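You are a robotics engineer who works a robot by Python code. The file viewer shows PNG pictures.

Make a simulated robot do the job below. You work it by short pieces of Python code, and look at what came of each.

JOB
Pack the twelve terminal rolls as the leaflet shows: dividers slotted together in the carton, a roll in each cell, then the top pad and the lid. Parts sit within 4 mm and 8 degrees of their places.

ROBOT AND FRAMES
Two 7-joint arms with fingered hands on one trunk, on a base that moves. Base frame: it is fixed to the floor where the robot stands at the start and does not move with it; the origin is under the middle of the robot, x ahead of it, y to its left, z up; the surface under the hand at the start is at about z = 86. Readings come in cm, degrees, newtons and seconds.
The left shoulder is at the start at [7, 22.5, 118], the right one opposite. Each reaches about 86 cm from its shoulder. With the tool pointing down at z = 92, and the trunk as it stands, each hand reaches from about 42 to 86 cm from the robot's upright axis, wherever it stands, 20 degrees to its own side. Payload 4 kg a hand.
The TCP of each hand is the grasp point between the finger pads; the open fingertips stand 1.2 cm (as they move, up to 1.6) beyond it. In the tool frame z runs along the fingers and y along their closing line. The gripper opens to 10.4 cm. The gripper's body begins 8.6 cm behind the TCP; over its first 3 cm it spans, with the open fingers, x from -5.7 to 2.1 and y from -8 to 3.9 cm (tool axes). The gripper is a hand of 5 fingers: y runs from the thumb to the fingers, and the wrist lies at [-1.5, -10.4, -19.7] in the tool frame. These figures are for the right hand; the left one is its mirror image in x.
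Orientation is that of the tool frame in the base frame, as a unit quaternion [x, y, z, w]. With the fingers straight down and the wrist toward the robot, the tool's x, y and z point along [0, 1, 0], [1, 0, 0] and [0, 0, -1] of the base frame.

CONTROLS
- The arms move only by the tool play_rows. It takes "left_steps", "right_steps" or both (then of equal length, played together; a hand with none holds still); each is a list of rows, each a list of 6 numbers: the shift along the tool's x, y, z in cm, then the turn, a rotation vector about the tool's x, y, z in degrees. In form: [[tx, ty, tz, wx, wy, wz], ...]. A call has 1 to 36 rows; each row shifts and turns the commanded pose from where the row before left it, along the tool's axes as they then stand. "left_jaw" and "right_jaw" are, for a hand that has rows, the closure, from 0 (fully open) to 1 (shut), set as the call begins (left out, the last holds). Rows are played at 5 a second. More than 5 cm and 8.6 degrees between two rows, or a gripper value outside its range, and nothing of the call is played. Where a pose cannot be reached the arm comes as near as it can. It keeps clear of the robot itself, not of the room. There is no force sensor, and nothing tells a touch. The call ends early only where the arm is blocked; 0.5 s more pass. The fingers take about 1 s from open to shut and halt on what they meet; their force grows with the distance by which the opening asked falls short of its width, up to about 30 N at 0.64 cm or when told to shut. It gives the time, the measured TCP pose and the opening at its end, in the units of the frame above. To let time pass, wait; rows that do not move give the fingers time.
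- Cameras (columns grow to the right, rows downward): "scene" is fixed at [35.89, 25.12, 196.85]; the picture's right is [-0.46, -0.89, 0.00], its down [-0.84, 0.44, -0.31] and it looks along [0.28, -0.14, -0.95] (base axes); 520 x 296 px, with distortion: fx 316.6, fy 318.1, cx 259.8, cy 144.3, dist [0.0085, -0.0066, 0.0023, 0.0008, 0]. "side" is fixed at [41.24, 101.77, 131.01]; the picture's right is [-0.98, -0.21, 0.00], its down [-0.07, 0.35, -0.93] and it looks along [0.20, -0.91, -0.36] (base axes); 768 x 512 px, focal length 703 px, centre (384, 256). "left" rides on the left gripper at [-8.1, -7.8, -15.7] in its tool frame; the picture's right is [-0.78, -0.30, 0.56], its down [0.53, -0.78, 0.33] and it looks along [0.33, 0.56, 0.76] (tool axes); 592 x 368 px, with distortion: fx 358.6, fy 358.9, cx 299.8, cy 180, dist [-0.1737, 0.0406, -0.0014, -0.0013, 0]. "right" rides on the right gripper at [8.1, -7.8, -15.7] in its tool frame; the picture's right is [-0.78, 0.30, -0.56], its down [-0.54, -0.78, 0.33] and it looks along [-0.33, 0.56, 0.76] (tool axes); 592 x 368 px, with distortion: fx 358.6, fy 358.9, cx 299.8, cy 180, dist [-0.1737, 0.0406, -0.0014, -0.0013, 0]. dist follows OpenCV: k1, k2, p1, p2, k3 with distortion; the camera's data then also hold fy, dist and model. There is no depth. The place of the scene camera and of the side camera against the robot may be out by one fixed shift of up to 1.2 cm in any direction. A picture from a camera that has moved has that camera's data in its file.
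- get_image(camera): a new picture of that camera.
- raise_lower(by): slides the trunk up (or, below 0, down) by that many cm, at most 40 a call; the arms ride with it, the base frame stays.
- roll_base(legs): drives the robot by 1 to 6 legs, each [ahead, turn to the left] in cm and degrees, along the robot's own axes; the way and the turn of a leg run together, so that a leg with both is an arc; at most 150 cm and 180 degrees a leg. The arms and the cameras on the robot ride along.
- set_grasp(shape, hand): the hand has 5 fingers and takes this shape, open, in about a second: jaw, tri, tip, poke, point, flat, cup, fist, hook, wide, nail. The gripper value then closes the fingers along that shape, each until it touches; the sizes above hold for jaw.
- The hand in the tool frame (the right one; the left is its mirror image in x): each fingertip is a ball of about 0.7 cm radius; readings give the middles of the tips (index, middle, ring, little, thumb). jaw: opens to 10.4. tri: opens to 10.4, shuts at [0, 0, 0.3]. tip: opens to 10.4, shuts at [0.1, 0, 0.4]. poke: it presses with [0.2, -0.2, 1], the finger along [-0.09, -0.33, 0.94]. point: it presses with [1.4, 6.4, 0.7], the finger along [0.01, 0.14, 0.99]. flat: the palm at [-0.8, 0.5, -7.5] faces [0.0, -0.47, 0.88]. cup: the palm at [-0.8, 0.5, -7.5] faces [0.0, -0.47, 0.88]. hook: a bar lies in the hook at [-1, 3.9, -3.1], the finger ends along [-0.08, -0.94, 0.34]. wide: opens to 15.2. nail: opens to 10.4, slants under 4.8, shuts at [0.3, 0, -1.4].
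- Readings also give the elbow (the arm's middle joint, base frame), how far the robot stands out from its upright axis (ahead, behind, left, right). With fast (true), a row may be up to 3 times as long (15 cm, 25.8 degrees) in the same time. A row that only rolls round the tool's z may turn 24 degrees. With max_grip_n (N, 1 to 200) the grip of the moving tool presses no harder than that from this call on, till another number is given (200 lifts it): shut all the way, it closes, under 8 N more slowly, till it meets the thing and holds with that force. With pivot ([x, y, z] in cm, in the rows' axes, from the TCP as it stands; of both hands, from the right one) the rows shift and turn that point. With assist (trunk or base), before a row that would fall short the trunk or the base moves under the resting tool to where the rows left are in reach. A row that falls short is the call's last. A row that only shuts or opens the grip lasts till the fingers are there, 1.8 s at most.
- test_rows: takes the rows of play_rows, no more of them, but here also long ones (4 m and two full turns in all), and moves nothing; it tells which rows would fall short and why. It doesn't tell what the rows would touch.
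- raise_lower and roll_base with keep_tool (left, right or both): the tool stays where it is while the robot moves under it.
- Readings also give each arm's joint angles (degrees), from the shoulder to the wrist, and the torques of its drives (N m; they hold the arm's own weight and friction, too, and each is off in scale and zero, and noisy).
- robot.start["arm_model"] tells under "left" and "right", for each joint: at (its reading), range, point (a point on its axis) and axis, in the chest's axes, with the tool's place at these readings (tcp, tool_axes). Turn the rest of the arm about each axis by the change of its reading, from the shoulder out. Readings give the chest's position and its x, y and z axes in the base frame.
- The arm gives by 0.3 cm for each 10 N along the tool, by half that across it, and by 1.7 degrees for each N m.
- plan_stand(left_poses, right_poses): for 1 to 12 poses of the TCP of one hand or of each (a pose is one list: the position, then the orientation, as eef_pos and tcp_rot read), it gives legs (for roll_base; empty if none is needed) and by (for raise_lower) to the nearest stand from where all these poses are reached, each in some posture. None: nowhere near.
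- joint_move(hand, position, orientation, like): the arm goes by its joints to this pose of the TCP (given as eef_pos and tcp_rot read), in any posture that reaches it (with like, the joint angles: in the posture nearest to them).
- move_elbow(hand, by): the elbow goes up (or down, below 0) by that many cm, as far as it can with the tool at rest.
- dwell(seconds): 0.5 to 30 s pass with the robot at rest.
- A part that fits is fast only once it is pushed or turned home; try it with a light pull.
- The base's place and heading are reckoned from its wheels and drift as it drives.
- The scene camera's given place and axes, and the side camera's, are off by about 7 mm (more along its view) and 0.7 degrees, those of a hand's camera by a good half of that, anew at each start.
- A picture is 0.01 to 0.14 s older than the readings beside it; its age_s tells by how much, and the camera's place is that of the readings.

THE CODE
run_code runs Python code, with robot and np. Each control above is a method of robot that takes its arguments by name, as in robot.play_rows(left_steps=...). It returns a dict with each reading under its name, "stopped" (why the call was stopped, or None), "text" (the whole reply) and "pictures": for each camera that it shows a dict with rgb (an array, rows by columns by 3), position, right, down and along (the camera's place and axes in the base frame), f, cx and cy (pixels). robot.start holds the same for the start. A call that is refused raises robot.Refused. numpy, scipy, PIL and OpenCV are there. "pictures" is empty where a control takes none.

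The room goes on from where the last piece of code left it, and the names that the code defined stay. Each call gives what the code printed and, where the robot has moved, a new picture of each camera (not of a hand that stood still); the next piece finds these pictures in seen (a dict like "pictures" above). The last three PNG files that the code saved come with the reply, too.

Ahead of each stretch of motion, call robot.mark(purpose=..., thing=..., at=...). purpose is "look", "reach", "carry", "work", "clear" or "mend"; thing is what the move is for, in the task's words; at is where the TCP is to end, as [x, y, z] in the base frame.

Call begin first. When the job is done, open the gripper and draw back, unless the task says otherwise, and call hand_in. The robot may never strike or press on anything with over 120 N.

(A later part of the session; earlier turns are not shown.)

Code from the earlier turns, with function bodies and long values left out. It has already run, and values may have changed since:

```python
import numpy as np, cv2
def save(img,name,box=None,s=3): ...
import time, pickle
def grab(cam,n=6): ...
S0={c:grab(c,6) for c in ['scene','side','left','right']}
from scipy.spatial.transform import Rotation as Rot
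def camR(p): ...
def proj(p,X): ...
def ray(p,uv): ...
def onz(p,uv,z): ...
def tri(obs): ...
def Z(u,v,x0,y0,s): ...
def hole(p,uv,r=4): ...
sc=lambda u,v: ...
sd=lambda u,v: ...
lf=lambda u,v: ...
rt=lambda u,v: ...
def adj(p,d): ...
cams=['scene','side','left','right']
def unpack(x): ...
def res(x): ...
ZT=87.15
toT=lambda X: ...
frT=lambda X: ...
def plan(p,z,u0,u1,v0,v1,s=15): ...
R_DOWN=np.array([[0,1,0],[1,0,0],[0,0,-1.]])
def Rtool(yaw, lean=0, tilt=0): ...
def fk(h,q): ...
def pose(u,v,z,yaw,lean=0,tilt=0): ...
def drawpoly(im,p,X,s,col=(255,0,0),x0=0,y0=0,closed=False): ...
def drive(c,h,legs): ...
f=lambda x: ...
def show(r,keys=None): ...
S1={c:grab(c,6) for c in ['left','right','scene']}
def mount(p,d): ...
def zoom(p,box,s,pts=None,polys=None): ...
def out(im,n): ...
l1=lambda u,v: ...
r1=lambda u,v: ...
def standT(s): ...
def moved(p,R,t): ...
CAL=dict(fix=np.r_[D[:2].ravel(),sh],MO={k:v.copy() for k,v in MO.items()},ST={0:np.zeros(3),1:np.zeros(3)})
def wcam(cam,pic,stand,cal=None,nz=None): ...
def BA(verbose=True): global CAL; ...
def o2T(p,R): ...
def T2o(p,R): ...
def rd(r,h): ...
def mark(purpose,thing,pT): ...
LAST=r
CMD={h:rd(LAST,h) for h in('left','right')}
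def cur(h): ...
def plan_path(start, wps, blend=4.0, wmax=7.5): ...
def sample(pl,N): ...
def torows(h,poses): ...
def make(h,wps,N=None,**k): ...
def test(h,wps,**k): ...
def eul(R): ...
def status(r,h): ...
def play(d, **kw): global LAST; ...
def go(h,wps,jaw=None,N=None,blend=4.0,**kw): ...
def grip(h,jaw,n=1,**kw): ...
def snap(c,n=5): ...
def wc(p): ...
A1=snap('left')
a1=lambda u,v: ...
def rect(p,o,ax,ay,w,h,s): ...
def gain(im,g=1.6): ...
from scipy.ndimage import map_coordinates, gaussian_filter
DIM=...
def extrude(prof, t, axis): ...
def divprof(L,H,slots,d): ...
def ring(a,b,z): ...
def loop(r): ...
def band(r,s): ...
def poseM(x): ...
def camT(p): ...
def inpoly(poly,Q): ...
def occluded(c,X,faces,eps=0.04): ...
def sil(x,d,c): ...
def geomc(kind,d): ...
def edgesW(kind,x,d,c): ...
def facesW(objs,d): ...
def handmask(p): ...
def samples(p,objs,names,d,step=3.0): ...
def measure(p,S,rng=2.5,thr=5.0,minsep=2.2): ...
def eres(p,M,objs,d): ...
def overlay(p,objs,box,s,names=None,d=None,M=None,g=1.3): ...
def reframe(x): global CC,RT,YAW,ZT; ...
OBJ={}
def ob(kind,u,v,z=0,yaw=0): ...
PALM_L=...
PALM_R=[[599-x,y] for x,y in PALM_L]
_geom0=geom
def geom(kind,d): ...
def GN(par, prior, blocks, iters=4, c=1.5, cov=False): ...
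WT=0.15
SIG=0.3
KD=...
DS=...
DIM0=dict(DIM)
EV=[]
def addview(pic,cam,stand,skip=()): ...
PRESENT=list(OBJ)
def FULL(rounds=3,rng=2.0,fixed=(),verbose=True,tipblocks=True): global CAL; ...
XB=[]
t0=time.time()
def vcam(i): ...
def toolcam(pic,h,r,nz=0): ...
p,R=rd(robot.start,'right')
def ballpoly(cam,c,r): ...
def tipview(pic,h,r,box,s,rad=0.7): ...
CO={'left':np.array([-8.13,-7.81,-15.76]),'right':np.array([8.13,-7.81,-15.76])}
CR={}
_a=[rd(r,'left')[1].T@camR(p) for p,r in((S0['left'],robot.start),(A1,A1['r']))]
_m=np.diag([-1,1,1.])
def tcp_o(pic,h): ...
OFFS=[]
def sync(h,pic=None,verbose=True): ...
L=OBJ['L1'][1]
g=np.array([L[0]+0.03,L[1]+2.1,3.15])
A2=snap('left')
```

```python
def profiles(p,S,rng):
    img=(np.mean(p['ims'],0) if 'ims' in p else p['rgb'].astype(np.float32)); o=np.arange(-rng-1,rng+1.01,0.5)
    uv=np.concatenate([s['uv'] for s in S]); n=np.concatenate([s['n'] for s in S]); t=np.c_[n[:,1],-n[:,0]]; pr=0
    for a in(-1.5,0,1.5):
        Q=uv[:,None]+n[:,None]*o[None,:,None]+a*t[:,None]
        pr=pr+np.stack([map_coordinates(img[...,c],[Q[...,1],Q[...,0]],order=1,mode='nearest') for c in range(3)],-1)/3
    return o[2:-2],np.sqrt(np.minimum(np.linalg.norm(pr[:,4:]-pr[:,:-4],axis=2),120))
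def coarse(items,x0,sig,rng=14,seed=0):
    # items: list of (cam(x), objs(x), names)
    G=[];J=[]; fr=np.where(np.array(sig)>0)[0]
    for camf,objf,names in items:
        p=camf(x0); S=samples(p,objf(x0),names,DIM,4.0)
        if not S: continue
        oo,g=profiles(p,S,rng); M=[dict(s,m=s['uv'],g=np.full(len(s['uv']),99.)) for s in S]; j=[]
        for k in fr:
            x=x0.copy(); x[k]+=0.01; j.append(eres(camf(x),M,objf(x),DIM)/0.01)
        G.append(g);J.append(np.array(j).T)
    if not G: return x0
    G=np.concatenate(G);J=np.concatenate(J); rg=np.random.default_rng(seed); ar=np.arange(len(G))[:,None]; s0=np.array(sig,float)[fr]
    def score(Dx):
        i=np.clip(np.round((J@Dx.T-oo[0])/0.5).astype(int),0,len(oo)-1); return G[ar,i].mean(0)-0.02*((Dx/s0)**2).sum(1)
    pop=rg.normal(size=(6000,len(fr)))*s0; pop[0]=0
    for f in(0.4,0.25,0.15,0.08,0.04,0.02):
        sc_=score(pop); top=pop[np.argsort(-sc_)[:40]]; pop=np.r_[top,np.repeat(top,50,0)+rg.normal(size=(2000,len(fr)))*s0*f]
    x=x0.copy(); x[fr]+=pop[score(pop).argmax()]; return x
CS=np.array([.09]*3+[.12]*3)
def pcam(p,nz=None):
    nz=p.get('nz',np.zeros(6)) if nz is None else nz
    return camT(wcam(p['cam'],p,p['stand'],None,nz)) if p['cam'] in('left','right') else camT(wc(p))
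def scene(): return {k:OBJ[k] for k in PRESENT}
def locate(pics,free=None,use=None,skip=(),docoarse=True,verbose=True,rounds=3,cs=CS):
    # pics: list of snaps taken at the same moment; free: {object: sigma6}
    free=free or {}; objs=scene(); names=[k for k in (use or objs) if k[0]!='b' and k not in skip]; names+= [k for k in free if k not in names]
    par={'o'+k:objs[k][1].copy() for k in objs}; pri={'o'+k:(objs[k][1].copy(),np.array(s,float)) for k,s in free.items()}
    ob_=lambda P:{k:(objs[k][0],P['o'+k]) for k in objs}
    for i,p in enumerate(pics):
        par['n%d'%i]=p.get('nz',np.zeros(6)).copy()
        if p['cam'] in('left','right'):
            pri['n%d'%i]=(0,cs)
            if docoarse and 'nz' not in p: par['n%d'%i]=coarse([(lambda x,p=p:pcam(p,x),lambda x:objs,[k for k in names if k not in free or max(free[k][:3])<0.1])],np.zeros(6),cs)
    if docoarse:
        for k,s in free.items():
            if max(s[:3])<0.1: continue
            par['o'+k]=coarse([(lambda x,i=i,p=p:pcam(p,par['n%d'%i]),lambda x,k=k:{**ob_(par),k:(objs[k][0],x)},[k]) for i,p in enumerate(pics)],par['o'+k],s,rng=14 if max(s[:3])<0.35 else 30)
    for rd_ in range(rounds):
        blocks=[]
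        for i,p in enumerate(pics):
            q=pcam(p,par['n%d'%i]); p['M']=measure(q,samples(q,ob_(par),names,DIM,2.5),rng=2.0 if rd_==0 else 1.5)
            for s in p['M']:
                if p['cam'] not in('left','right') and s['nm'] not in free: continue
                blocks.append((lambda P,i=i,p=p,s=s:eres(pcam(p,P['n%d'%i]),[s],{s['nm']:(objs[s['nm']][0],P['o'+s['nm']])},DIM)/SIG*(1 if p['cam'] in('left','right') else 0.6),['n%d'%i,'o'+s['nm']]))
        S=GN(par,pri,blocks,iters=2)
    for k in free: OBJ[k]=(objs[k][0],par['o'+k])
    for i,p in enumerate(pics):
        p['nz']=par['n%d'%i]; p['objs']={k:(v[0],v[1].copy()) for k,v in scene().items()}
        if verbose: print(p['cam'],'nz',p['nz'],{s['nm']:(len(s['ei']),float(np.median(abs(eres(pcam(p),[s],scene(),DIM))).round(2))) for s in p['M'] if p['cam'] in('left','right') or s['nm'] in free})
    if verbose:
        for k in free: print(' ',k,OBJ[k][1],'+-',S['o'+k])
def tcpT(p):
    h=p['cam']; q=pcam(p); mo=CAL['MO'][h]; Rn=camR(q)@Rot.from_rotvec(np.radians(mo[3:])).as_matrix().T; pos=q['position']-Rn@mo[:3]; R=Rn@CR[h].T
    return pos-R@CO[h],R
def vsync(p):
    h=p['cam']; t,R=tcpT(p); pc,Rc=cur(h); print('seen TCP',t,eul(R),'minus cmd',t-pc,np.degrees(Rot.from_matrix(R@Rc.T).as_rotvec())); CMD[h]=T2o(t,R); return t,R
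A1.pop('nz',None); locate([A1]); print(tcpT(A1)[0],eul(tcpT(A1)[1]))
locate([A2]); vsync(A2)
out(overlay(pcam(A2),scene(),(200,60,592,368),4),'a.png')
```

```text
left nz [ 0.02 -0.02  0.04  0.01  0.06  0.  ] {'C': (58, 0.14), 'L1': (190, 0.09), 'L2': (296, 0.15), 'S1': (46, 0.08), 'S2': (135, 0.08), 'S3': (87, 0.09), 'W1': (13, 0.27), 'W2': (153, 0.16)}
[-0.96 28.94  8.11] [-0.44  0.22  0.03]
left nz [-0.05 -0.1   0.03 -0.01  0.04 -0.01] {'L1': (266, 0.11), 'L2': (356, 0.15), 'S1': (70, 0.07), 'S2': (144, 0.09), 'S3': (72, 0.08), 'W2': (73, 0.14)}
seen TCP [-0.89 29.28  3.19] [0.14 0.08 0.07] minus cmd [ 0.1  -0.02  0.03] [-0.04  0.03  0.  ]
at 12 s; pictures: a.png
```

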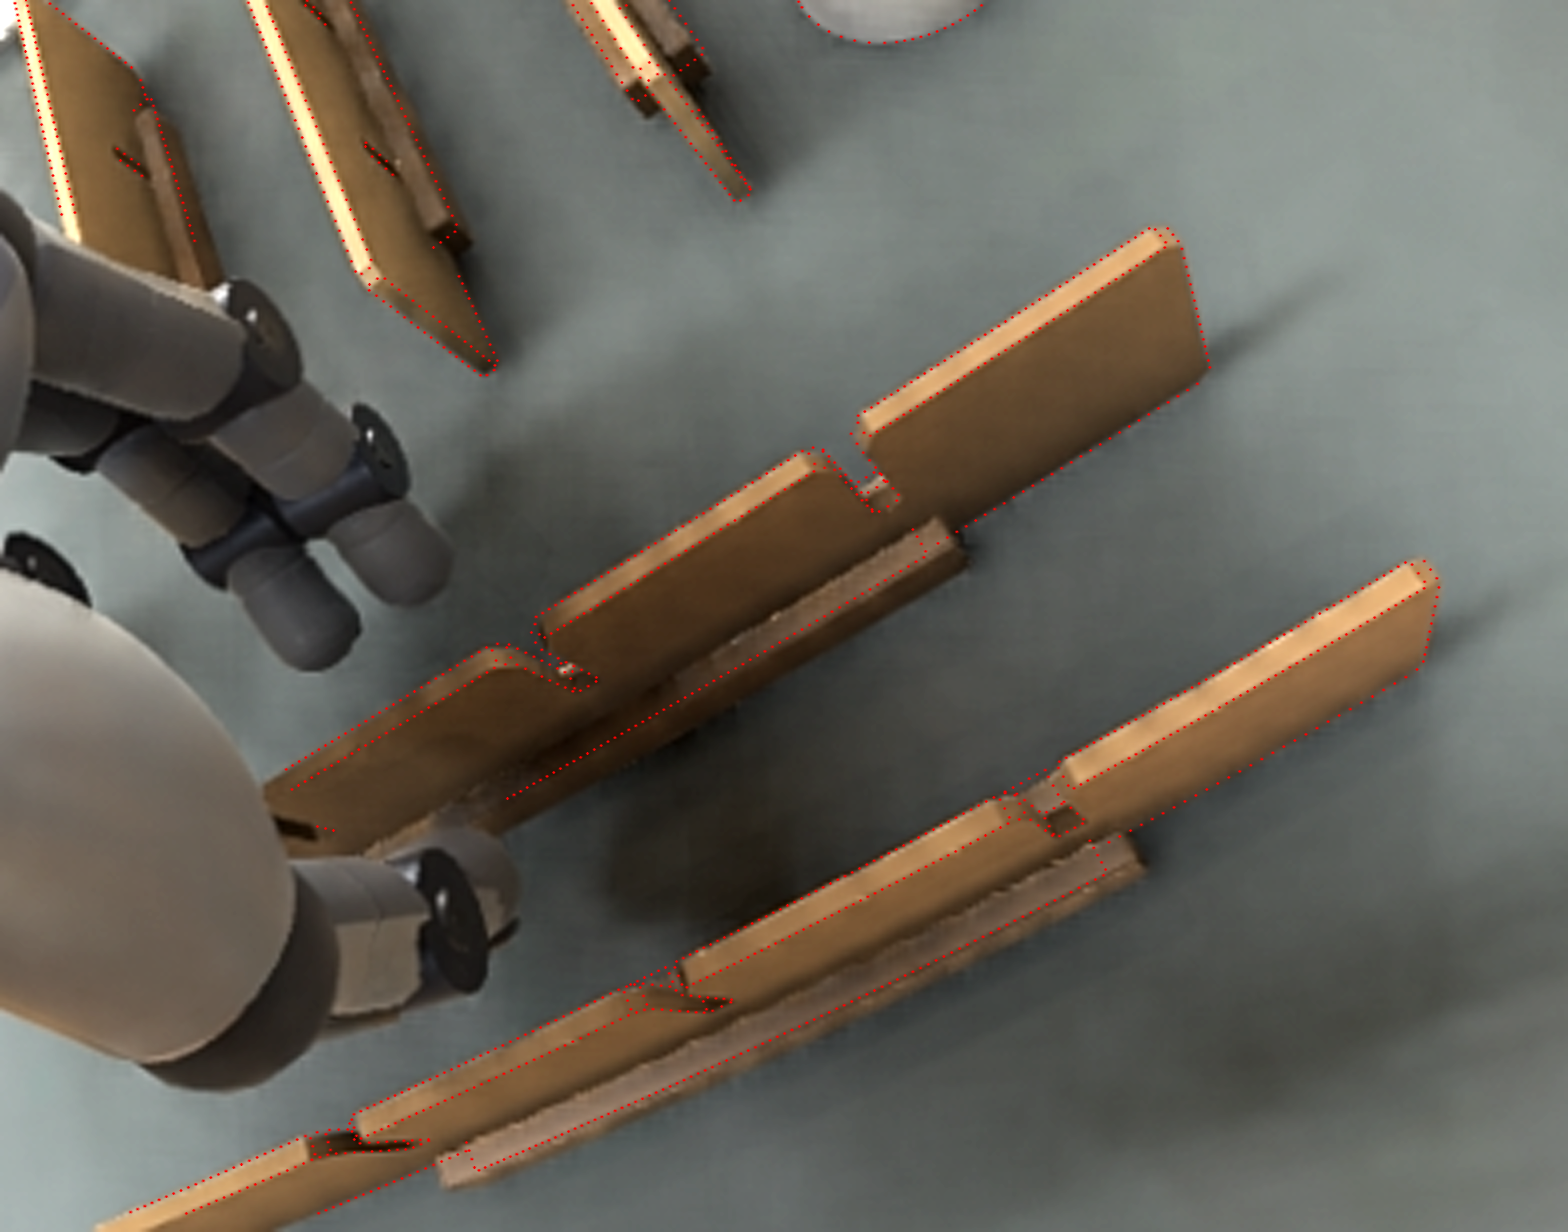

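```python
addview(A2,'left',1); EV[-1]['nz']=A2['nz'].copy()
r=grip('left',1.0,max_grip_n=6); print(r['left_fingertips'])
A3=snap('left'); A3s=snap('side')
out(overlay(pcam(A3,A2['nz']),scene(),(200,60,592,368),4),'a.png')
out(overlay(pcam(A3s),scene(),(250,320,440,500),7,names=['L1','L2']),'b.png')
print(A3['position']-A2['position'])
```

```text
left t 13.7 at [-0.77 29.16  3.23] rot [0.14 0.18 0.09] err [ 0.12 -0.12  0.04] [-0.    0.1   0.01] w 0.09 elbow [-39.  37.  10.] q [-16.7, 48.4, 26.9, 127.5, 49.0, -80.5, 14.7]  
[[-0.75, 0.6, 0.41], [0.92, 0.48, 0.51], [2.45, -0.69, -5.68], [3.66, -0.77, -6.28], [-0.03, -0.87, 0.33]]
[0.01 0.   0.03]
at 14 s; pictures: scene, left, side, a.png, b.png
```

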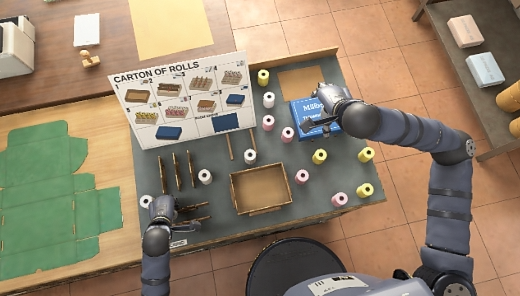

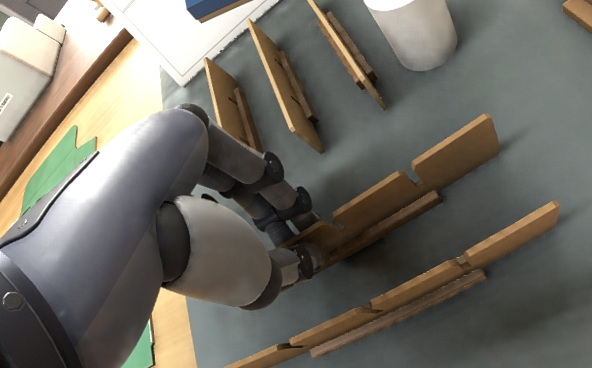

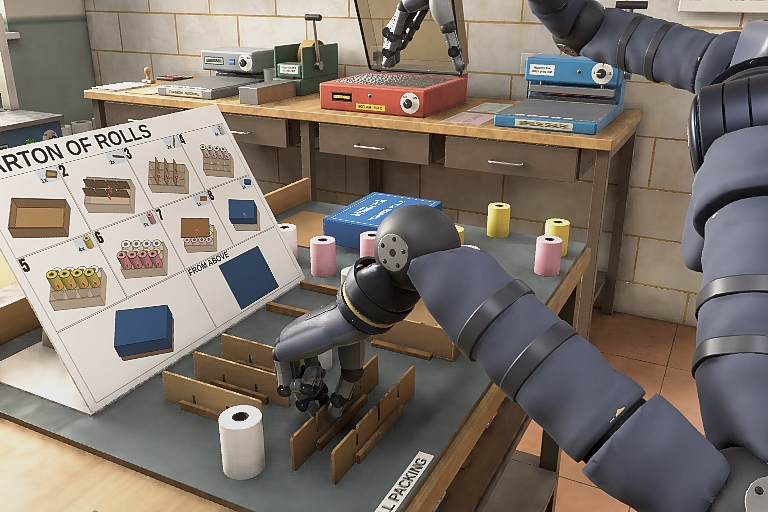

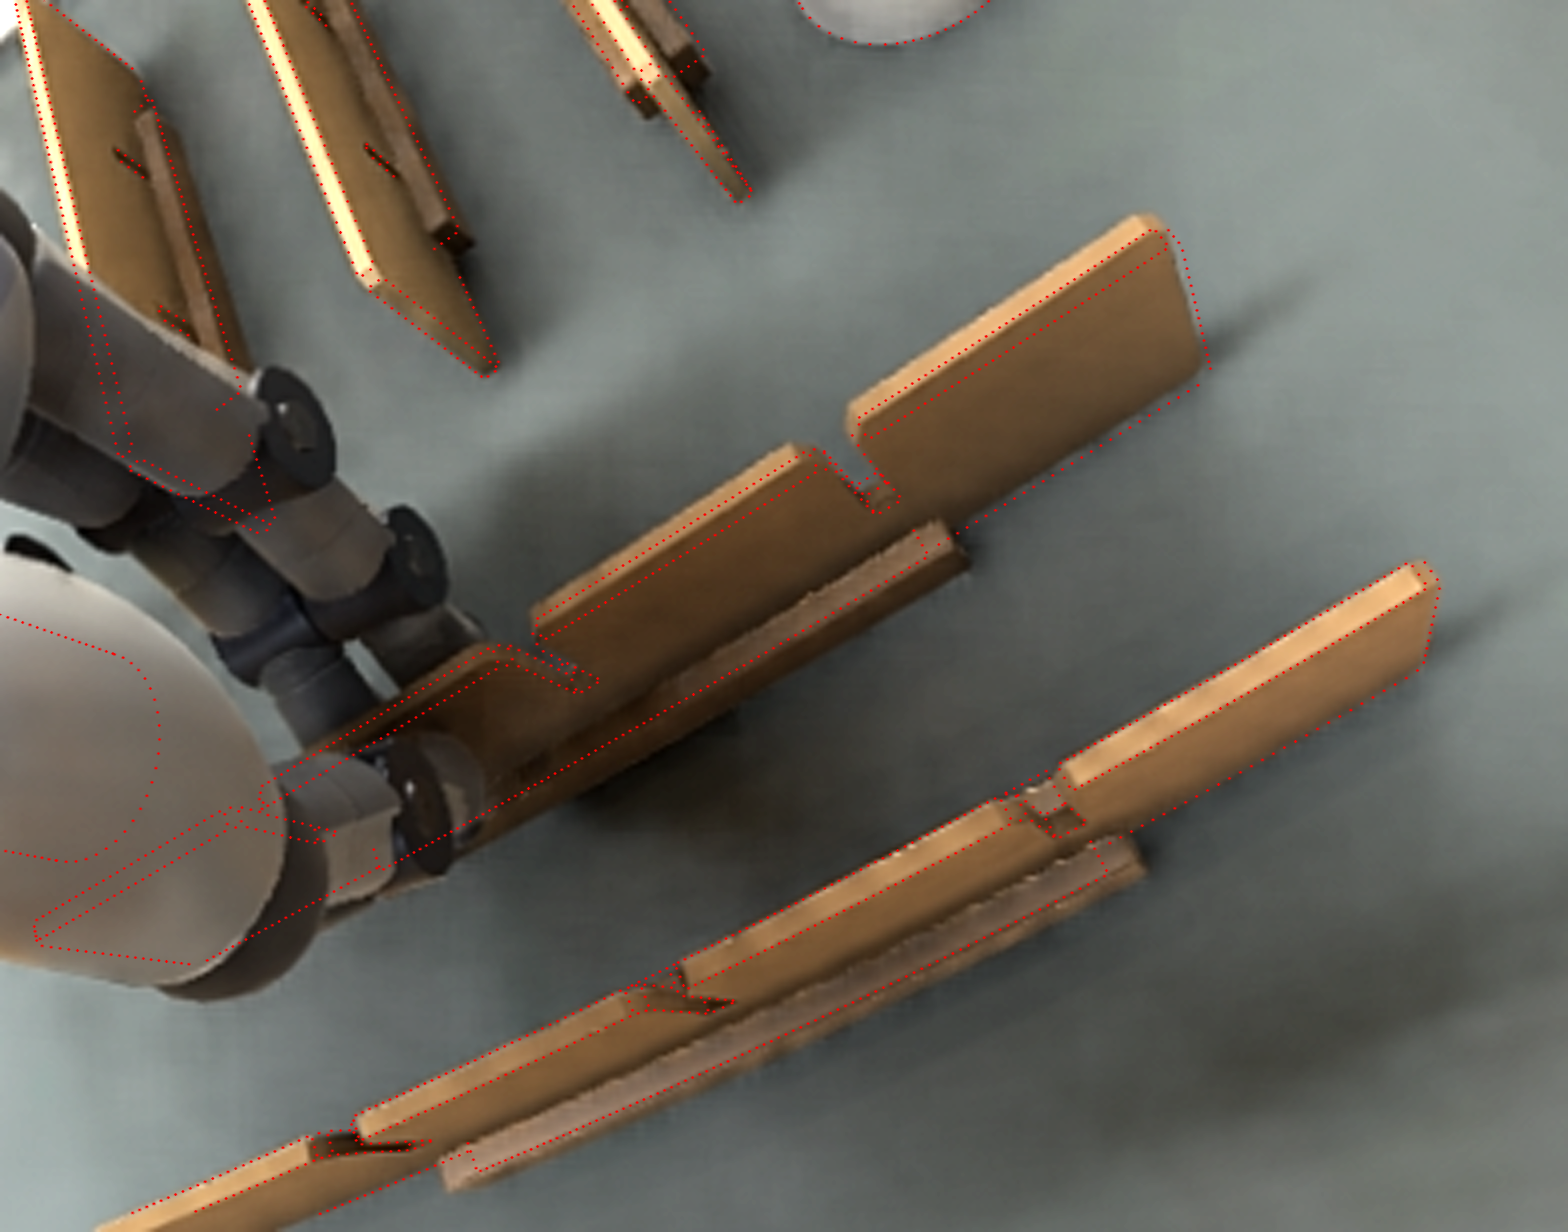

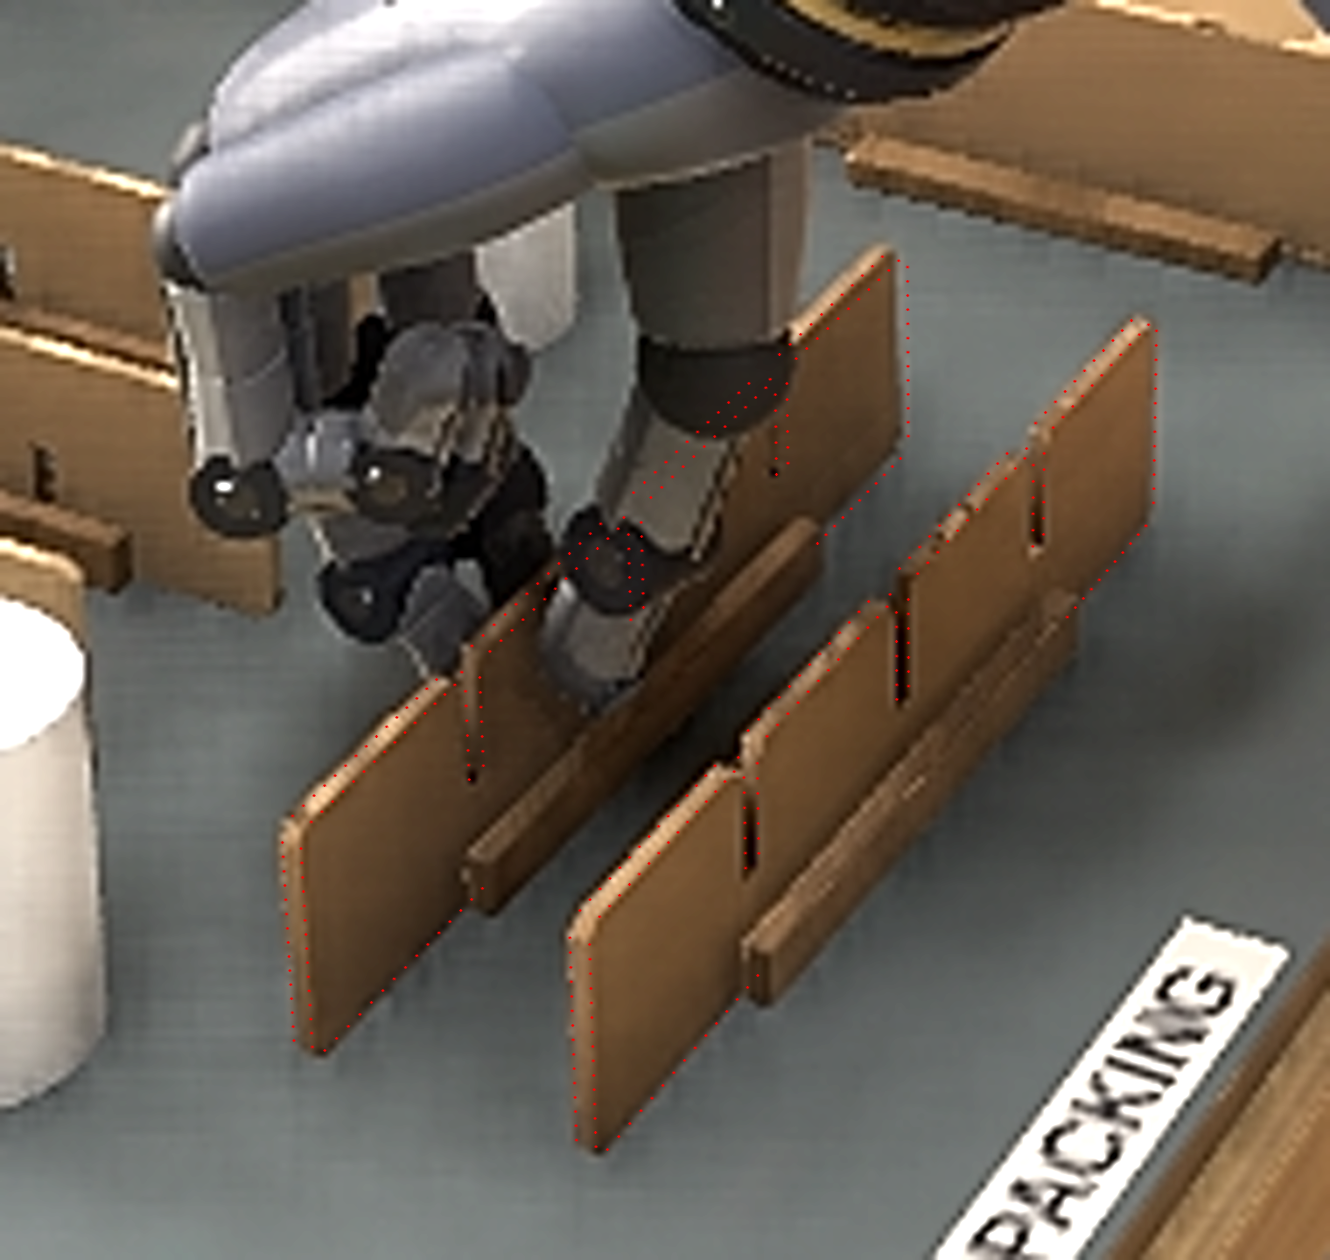

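```python
MASK_TRI_L=[[[0,368],[0,235],[100,150],[150,105],[195,100],[215,125],[280,150],[287,175],[312,190],[325,222],[325,272],[285,292],[275,315],[245,315],[165,295],[125,368]]]
A3['mask']=MASK_TRI_L; A3['nz']=A2['nz'].copy()
A3s['mask']=[[[265,320],[372,320],[365,385],[342,424],[325,422],[300,418],[270,390]]]
locate([A3,A3s],free={'L1':[.15,.1,.05,.5,3,1]})
HELD={}
def hold(name,p):
    t,R=tcpT(p); Ro,to=poseM(OBJ[name][1]); HELD[p['cam']]=(name,R.T@(to-t),R.T@Ro); print('in hand',HELD[p['cam']][1],np.degrees(Rot.from_matrix(R_DOWN@R.T@Ro).as_rotvec()))
def carry_update(h,tR=None):
    name,d,Rr=HELD[h]; t,R=tR or cur(h); OBJ[name]=(OBJ[name][0],np.r_[t+R@d,np.degrees(Rot.from_matrix(R@Rr).as_rotvec())])
def tcp_for(h,x):
    name,d,Rr=HELD[h]; Ro,to=poseM(np.array(x,float)); R=Ro@Rr.T; return to-R@d,R
hold('L1',A3); vsync(A3)
mark('carry','long divider',[2.3,2.15,3.4])
p0,R0=cur('left'); pt,Rt=tcp_for('left',[2.3,0,5.0,0,0,0]); Rt=Rtool(0)
pt=np.array([2.3,2.15,8.2])
go('left',[(p0+[0,0,1.6],None,1.0,0.8),(p0+[0.3,-1,6],None,3),(pt+[0,4,1.2],Rt,4),(pt,None,2)],blend=3)
carry_update('left')
B1=snap('left'); B1s=snap('side'); B1c=snap('scene'); print(LAST['left_fingertips'])
B1['mask']=MASK_TRI_L
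out(overlay(pcam(B1),scene(),(200,0,592,368),4),'a.png')
out(overlay(pcam(B1s),scene(),(330,210,520,380),7,names=['L1','C']),'b.png')
```

```text
left nz [-0.04 -0.1   0.03  0.01  0.05 -0.02] {'L1': (214, 0.11), 'L2': (359, 0.14), 'S1': (80, 0.08), 'S2': (146, 0.09), 'S3': (73, 0.1), 'W2': (73, 0.14)}
side nz [0. 0. 0. 0. 0. 0.] {'L1': (75, 0.09)}
  L1 [-1.01 27.14  0.04 -0.25  2.6   0.53] +- [0.01 0.01 0.03 0.2  0.18 0.11]
in hand [-2.14 -0.13  3.17] [-0.38  2.53  0.48]
seen TCP [-0.88 29.27  3.21] [0.13 0.07 0.04] minus cmd [ 0.01 -0.01  0.02] [-0.01 -0.01 -0.03]
left t 16.8 at [2.21 2.16 8.24] rot [0.14 0.18 0.09] err [-0.09  0.01  0.04] [0.14 0.18 0.08] w 0.0 elbow [-15.  29.  12.] q [42.3, 36.1, -44.3, 134.1, 29.9, -109.7, 60.6]  
[[-0.89, 0.61, 0.38], [0.75, 0.52, 0.42], [2.57, -0.46, -6.56], [3.69, -0.55, -7.07], [-0.03, -0.87, 0.33]]
at 17 s; pictures: scene, left, side, a.png, b.png
```

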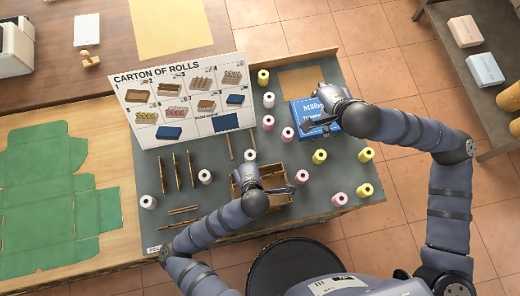

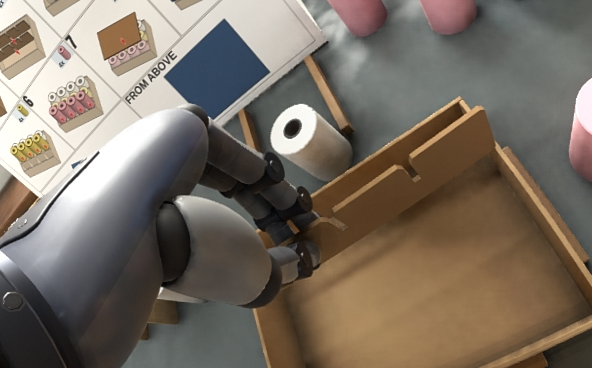

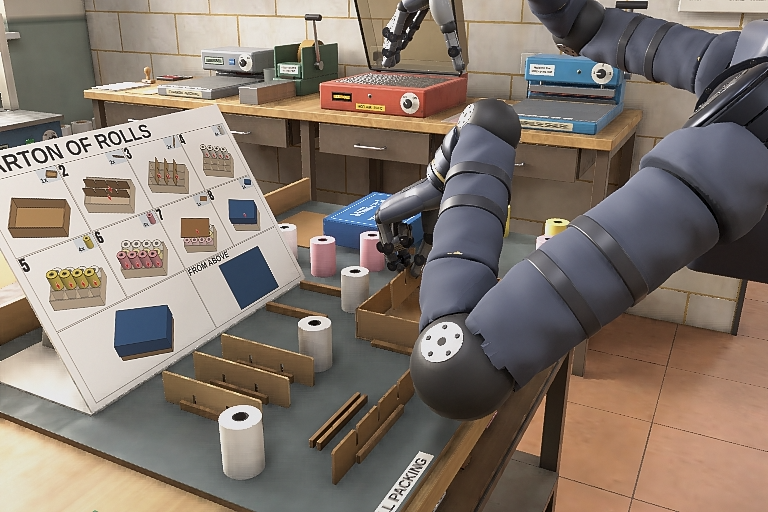

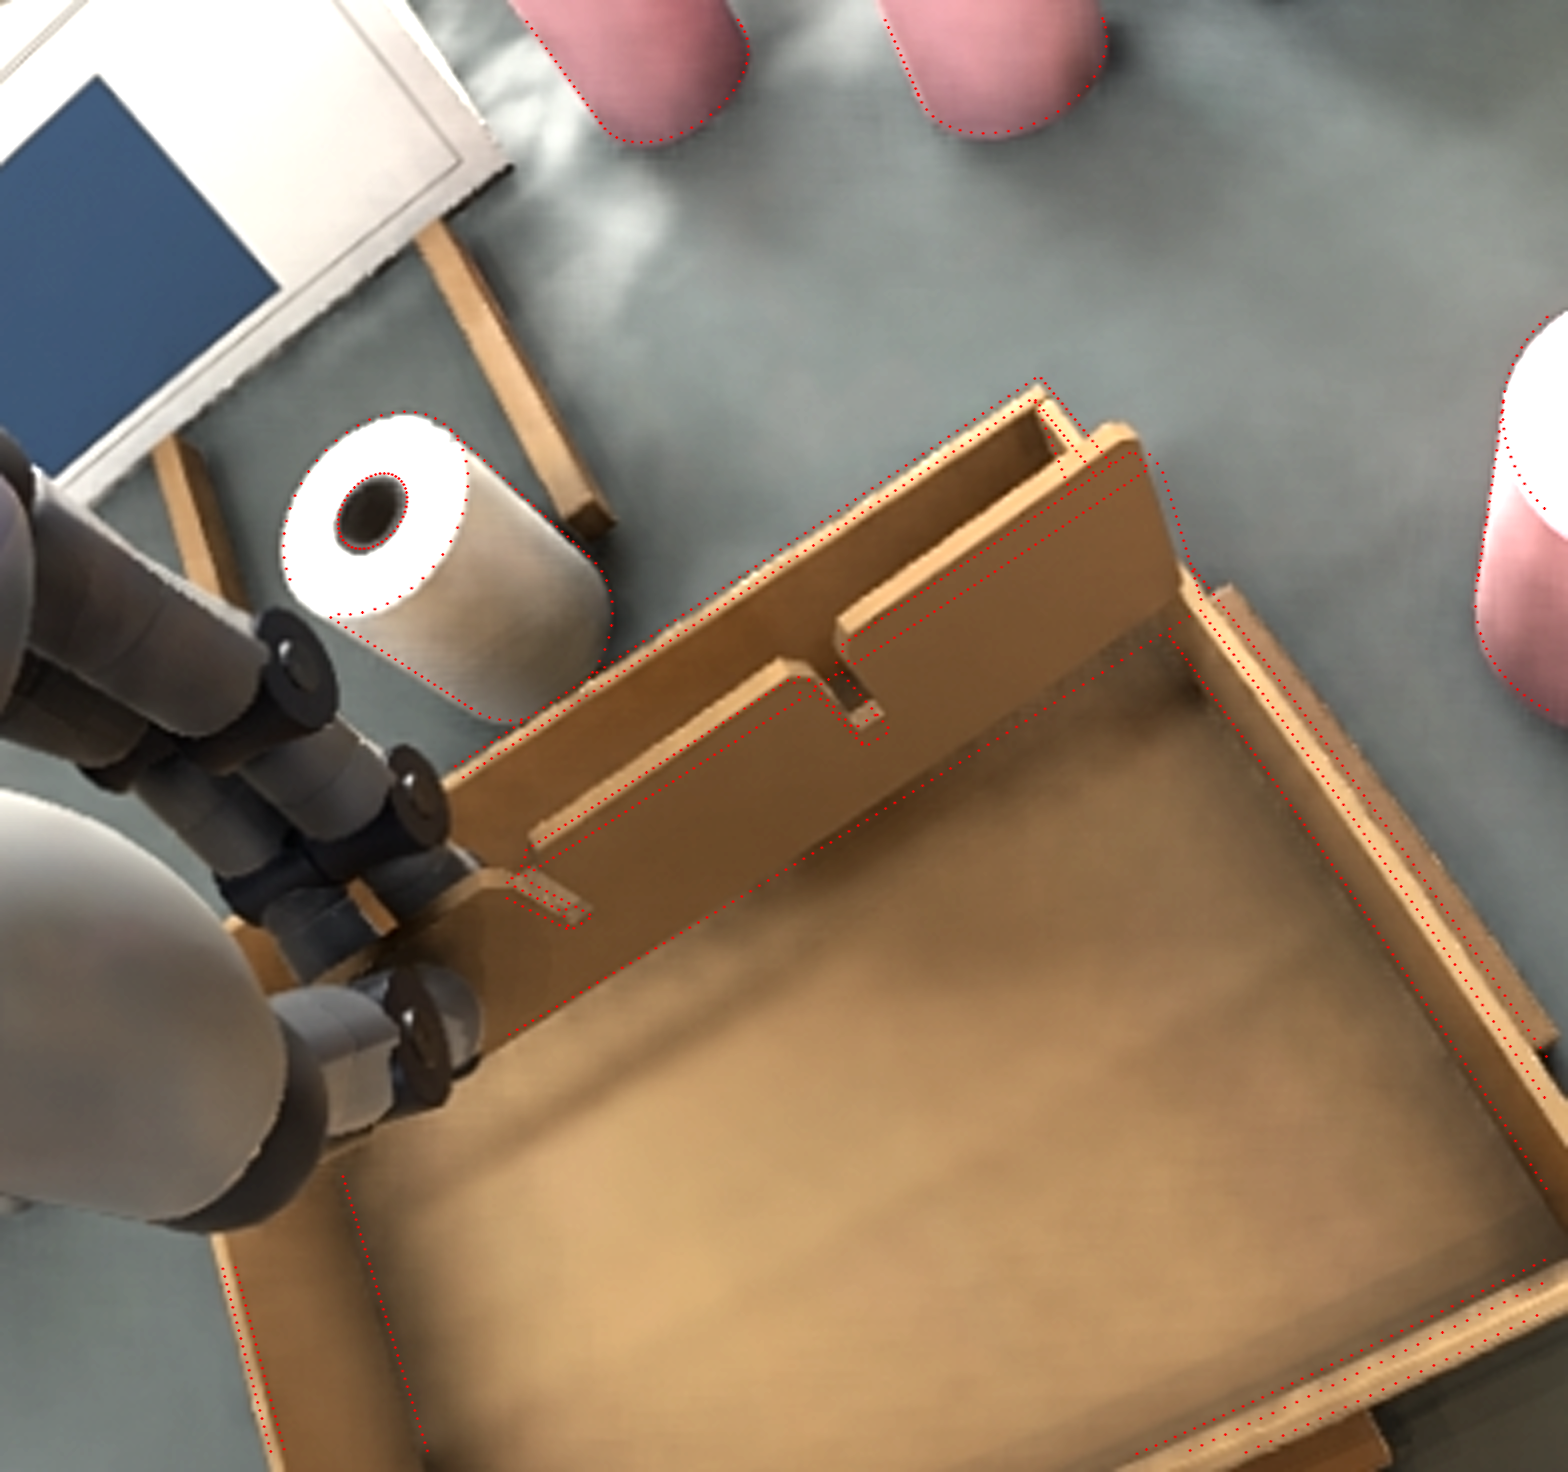

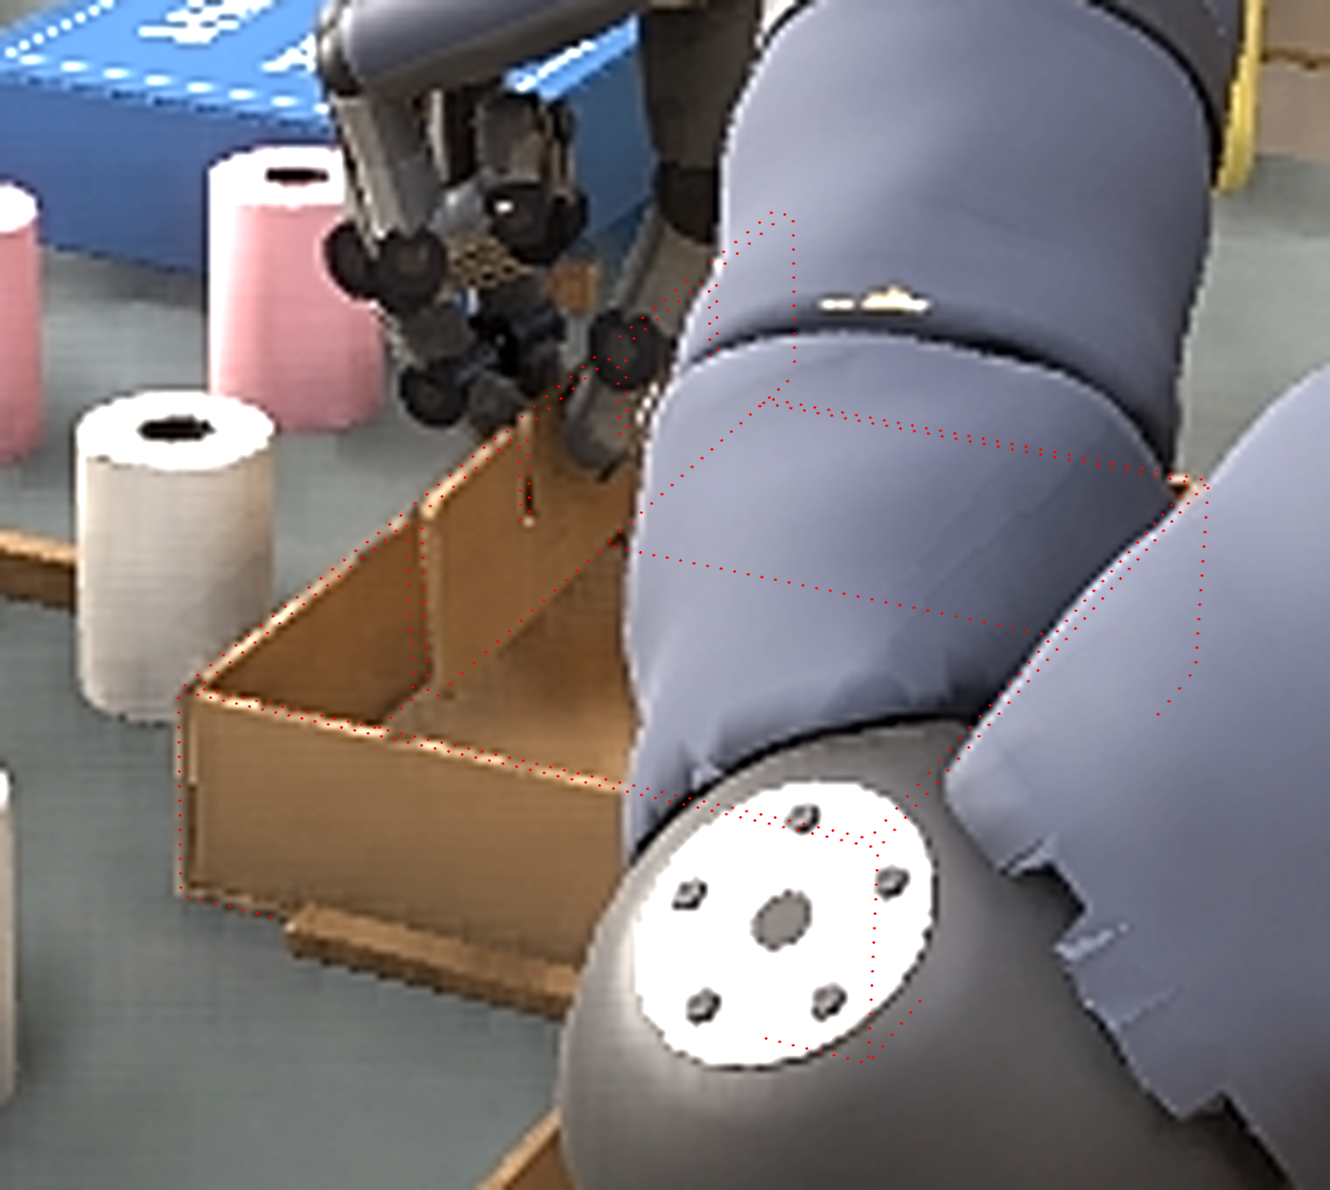

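```python
PRESENT.remove('bL1')
B1s['mask']=[[[418,210],[768,100],[768,512],[410,420]],[[372,210],[430,210],[425,282],[405,278],[385,272]]]
locate([B1,B1s],free={'L1':[.2,.2,.15,1.5,2,2]}); hold('L1',B1)
addview(B1,'left',1,skip=('L1',)); EV[-1]['nz']=B1['nz'].copy(); EV[-1]['all'].remove('L1'); EV[-1]['extra']={'x':B1['objs']['L1']}
r=robot.move_elbow(hand='left',by=18); LAST=r; status(r,'left')
B2=snap('left'); B2s=snap('side'); B2['mask']=MASK_TRI_L; print(LAST['left_fingertips'])
locate([B2],free={'L1':[.2,.2,.15,1.5,2,2]}); hold('L1',B2); vsync(B2)
out(overlay(pcam(B2),scene(),(200,60,592,368),4),'a.png')
out(overlay(pcam(B2s),scene(),(330,210,520,380),7,names=['L1','C']),'b.png')
```

```text
left nz [ 0.03 -0.1   0.02 -0.01  0.01 -0.17] {'C': (451, 0.15), 'L1': (260, 0.09), 'S2': (4, 0.25), 'S3': (8, 0.32), 'W2': (12, 0.07), 'W3': (140, 0.24), 'P1': (41, 0.13), 'P2': (35, 0.25), 'P3': (39, 0.08)}
side nz [0. 0. 0. 0. 0. 0.] {'L1': (8, 0.04)}
  L1 [ 2.26 -0.09  4.97  0.26  5.54  3.2 ] +- [0.02 0.01 0.04 0.35 0.15 0.2 ]
in hand [-2.13 -0.1   3.2 ] [0.13 5.44 3.13]
left t 18.9 at [2.31 2.16 8.45] rot [0.07 0.09 0.08] err [0.01 0.01 0.25] [0.07 0.09 0.08] w 0.0 elbow [-12.  34.  30.] q [85.5, 49.3, -94.3, 133.9, 45.4, -85.6, 89.8]  
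[[-0.89, 0.61, 0.38], [0.75, 0.52, 0.42], [2.57, -0.46, -6.56], [3.69, -0.55, -7.07], [-0.03, -0.87, 0.33]]
left nz [ 0.06 -0.02  0.11 -0.17  0.04  0.03] {'C': (453, 0.15), 'L1': (262, 0.1), 'S2': (3, 0.72), 'S3': (7, 0.35), 'W2': (12, 0.06), 'W3': (141, 0.2), 'P1': (41, 0.09), 'P2': (36, 0.34), 'P3': (40, 0.07)}
  L1 [ 2.25 -0.11  4.95  0.39  5.52  3.3 ] +- [0.02 0.01 0.04 0.33 0.15 0.19]
in hand [-2.14 -0.11  3.18] [0.31 5.39 3.23]
seen TCP [2.36 2.03 8.14] [0.07 0.14 0.06] minus cmd [ 0.06 -0.12 -0.06] [0.07 0.14 0.06]
at 19 s; pictures: scene, side, a.png, b.png
```

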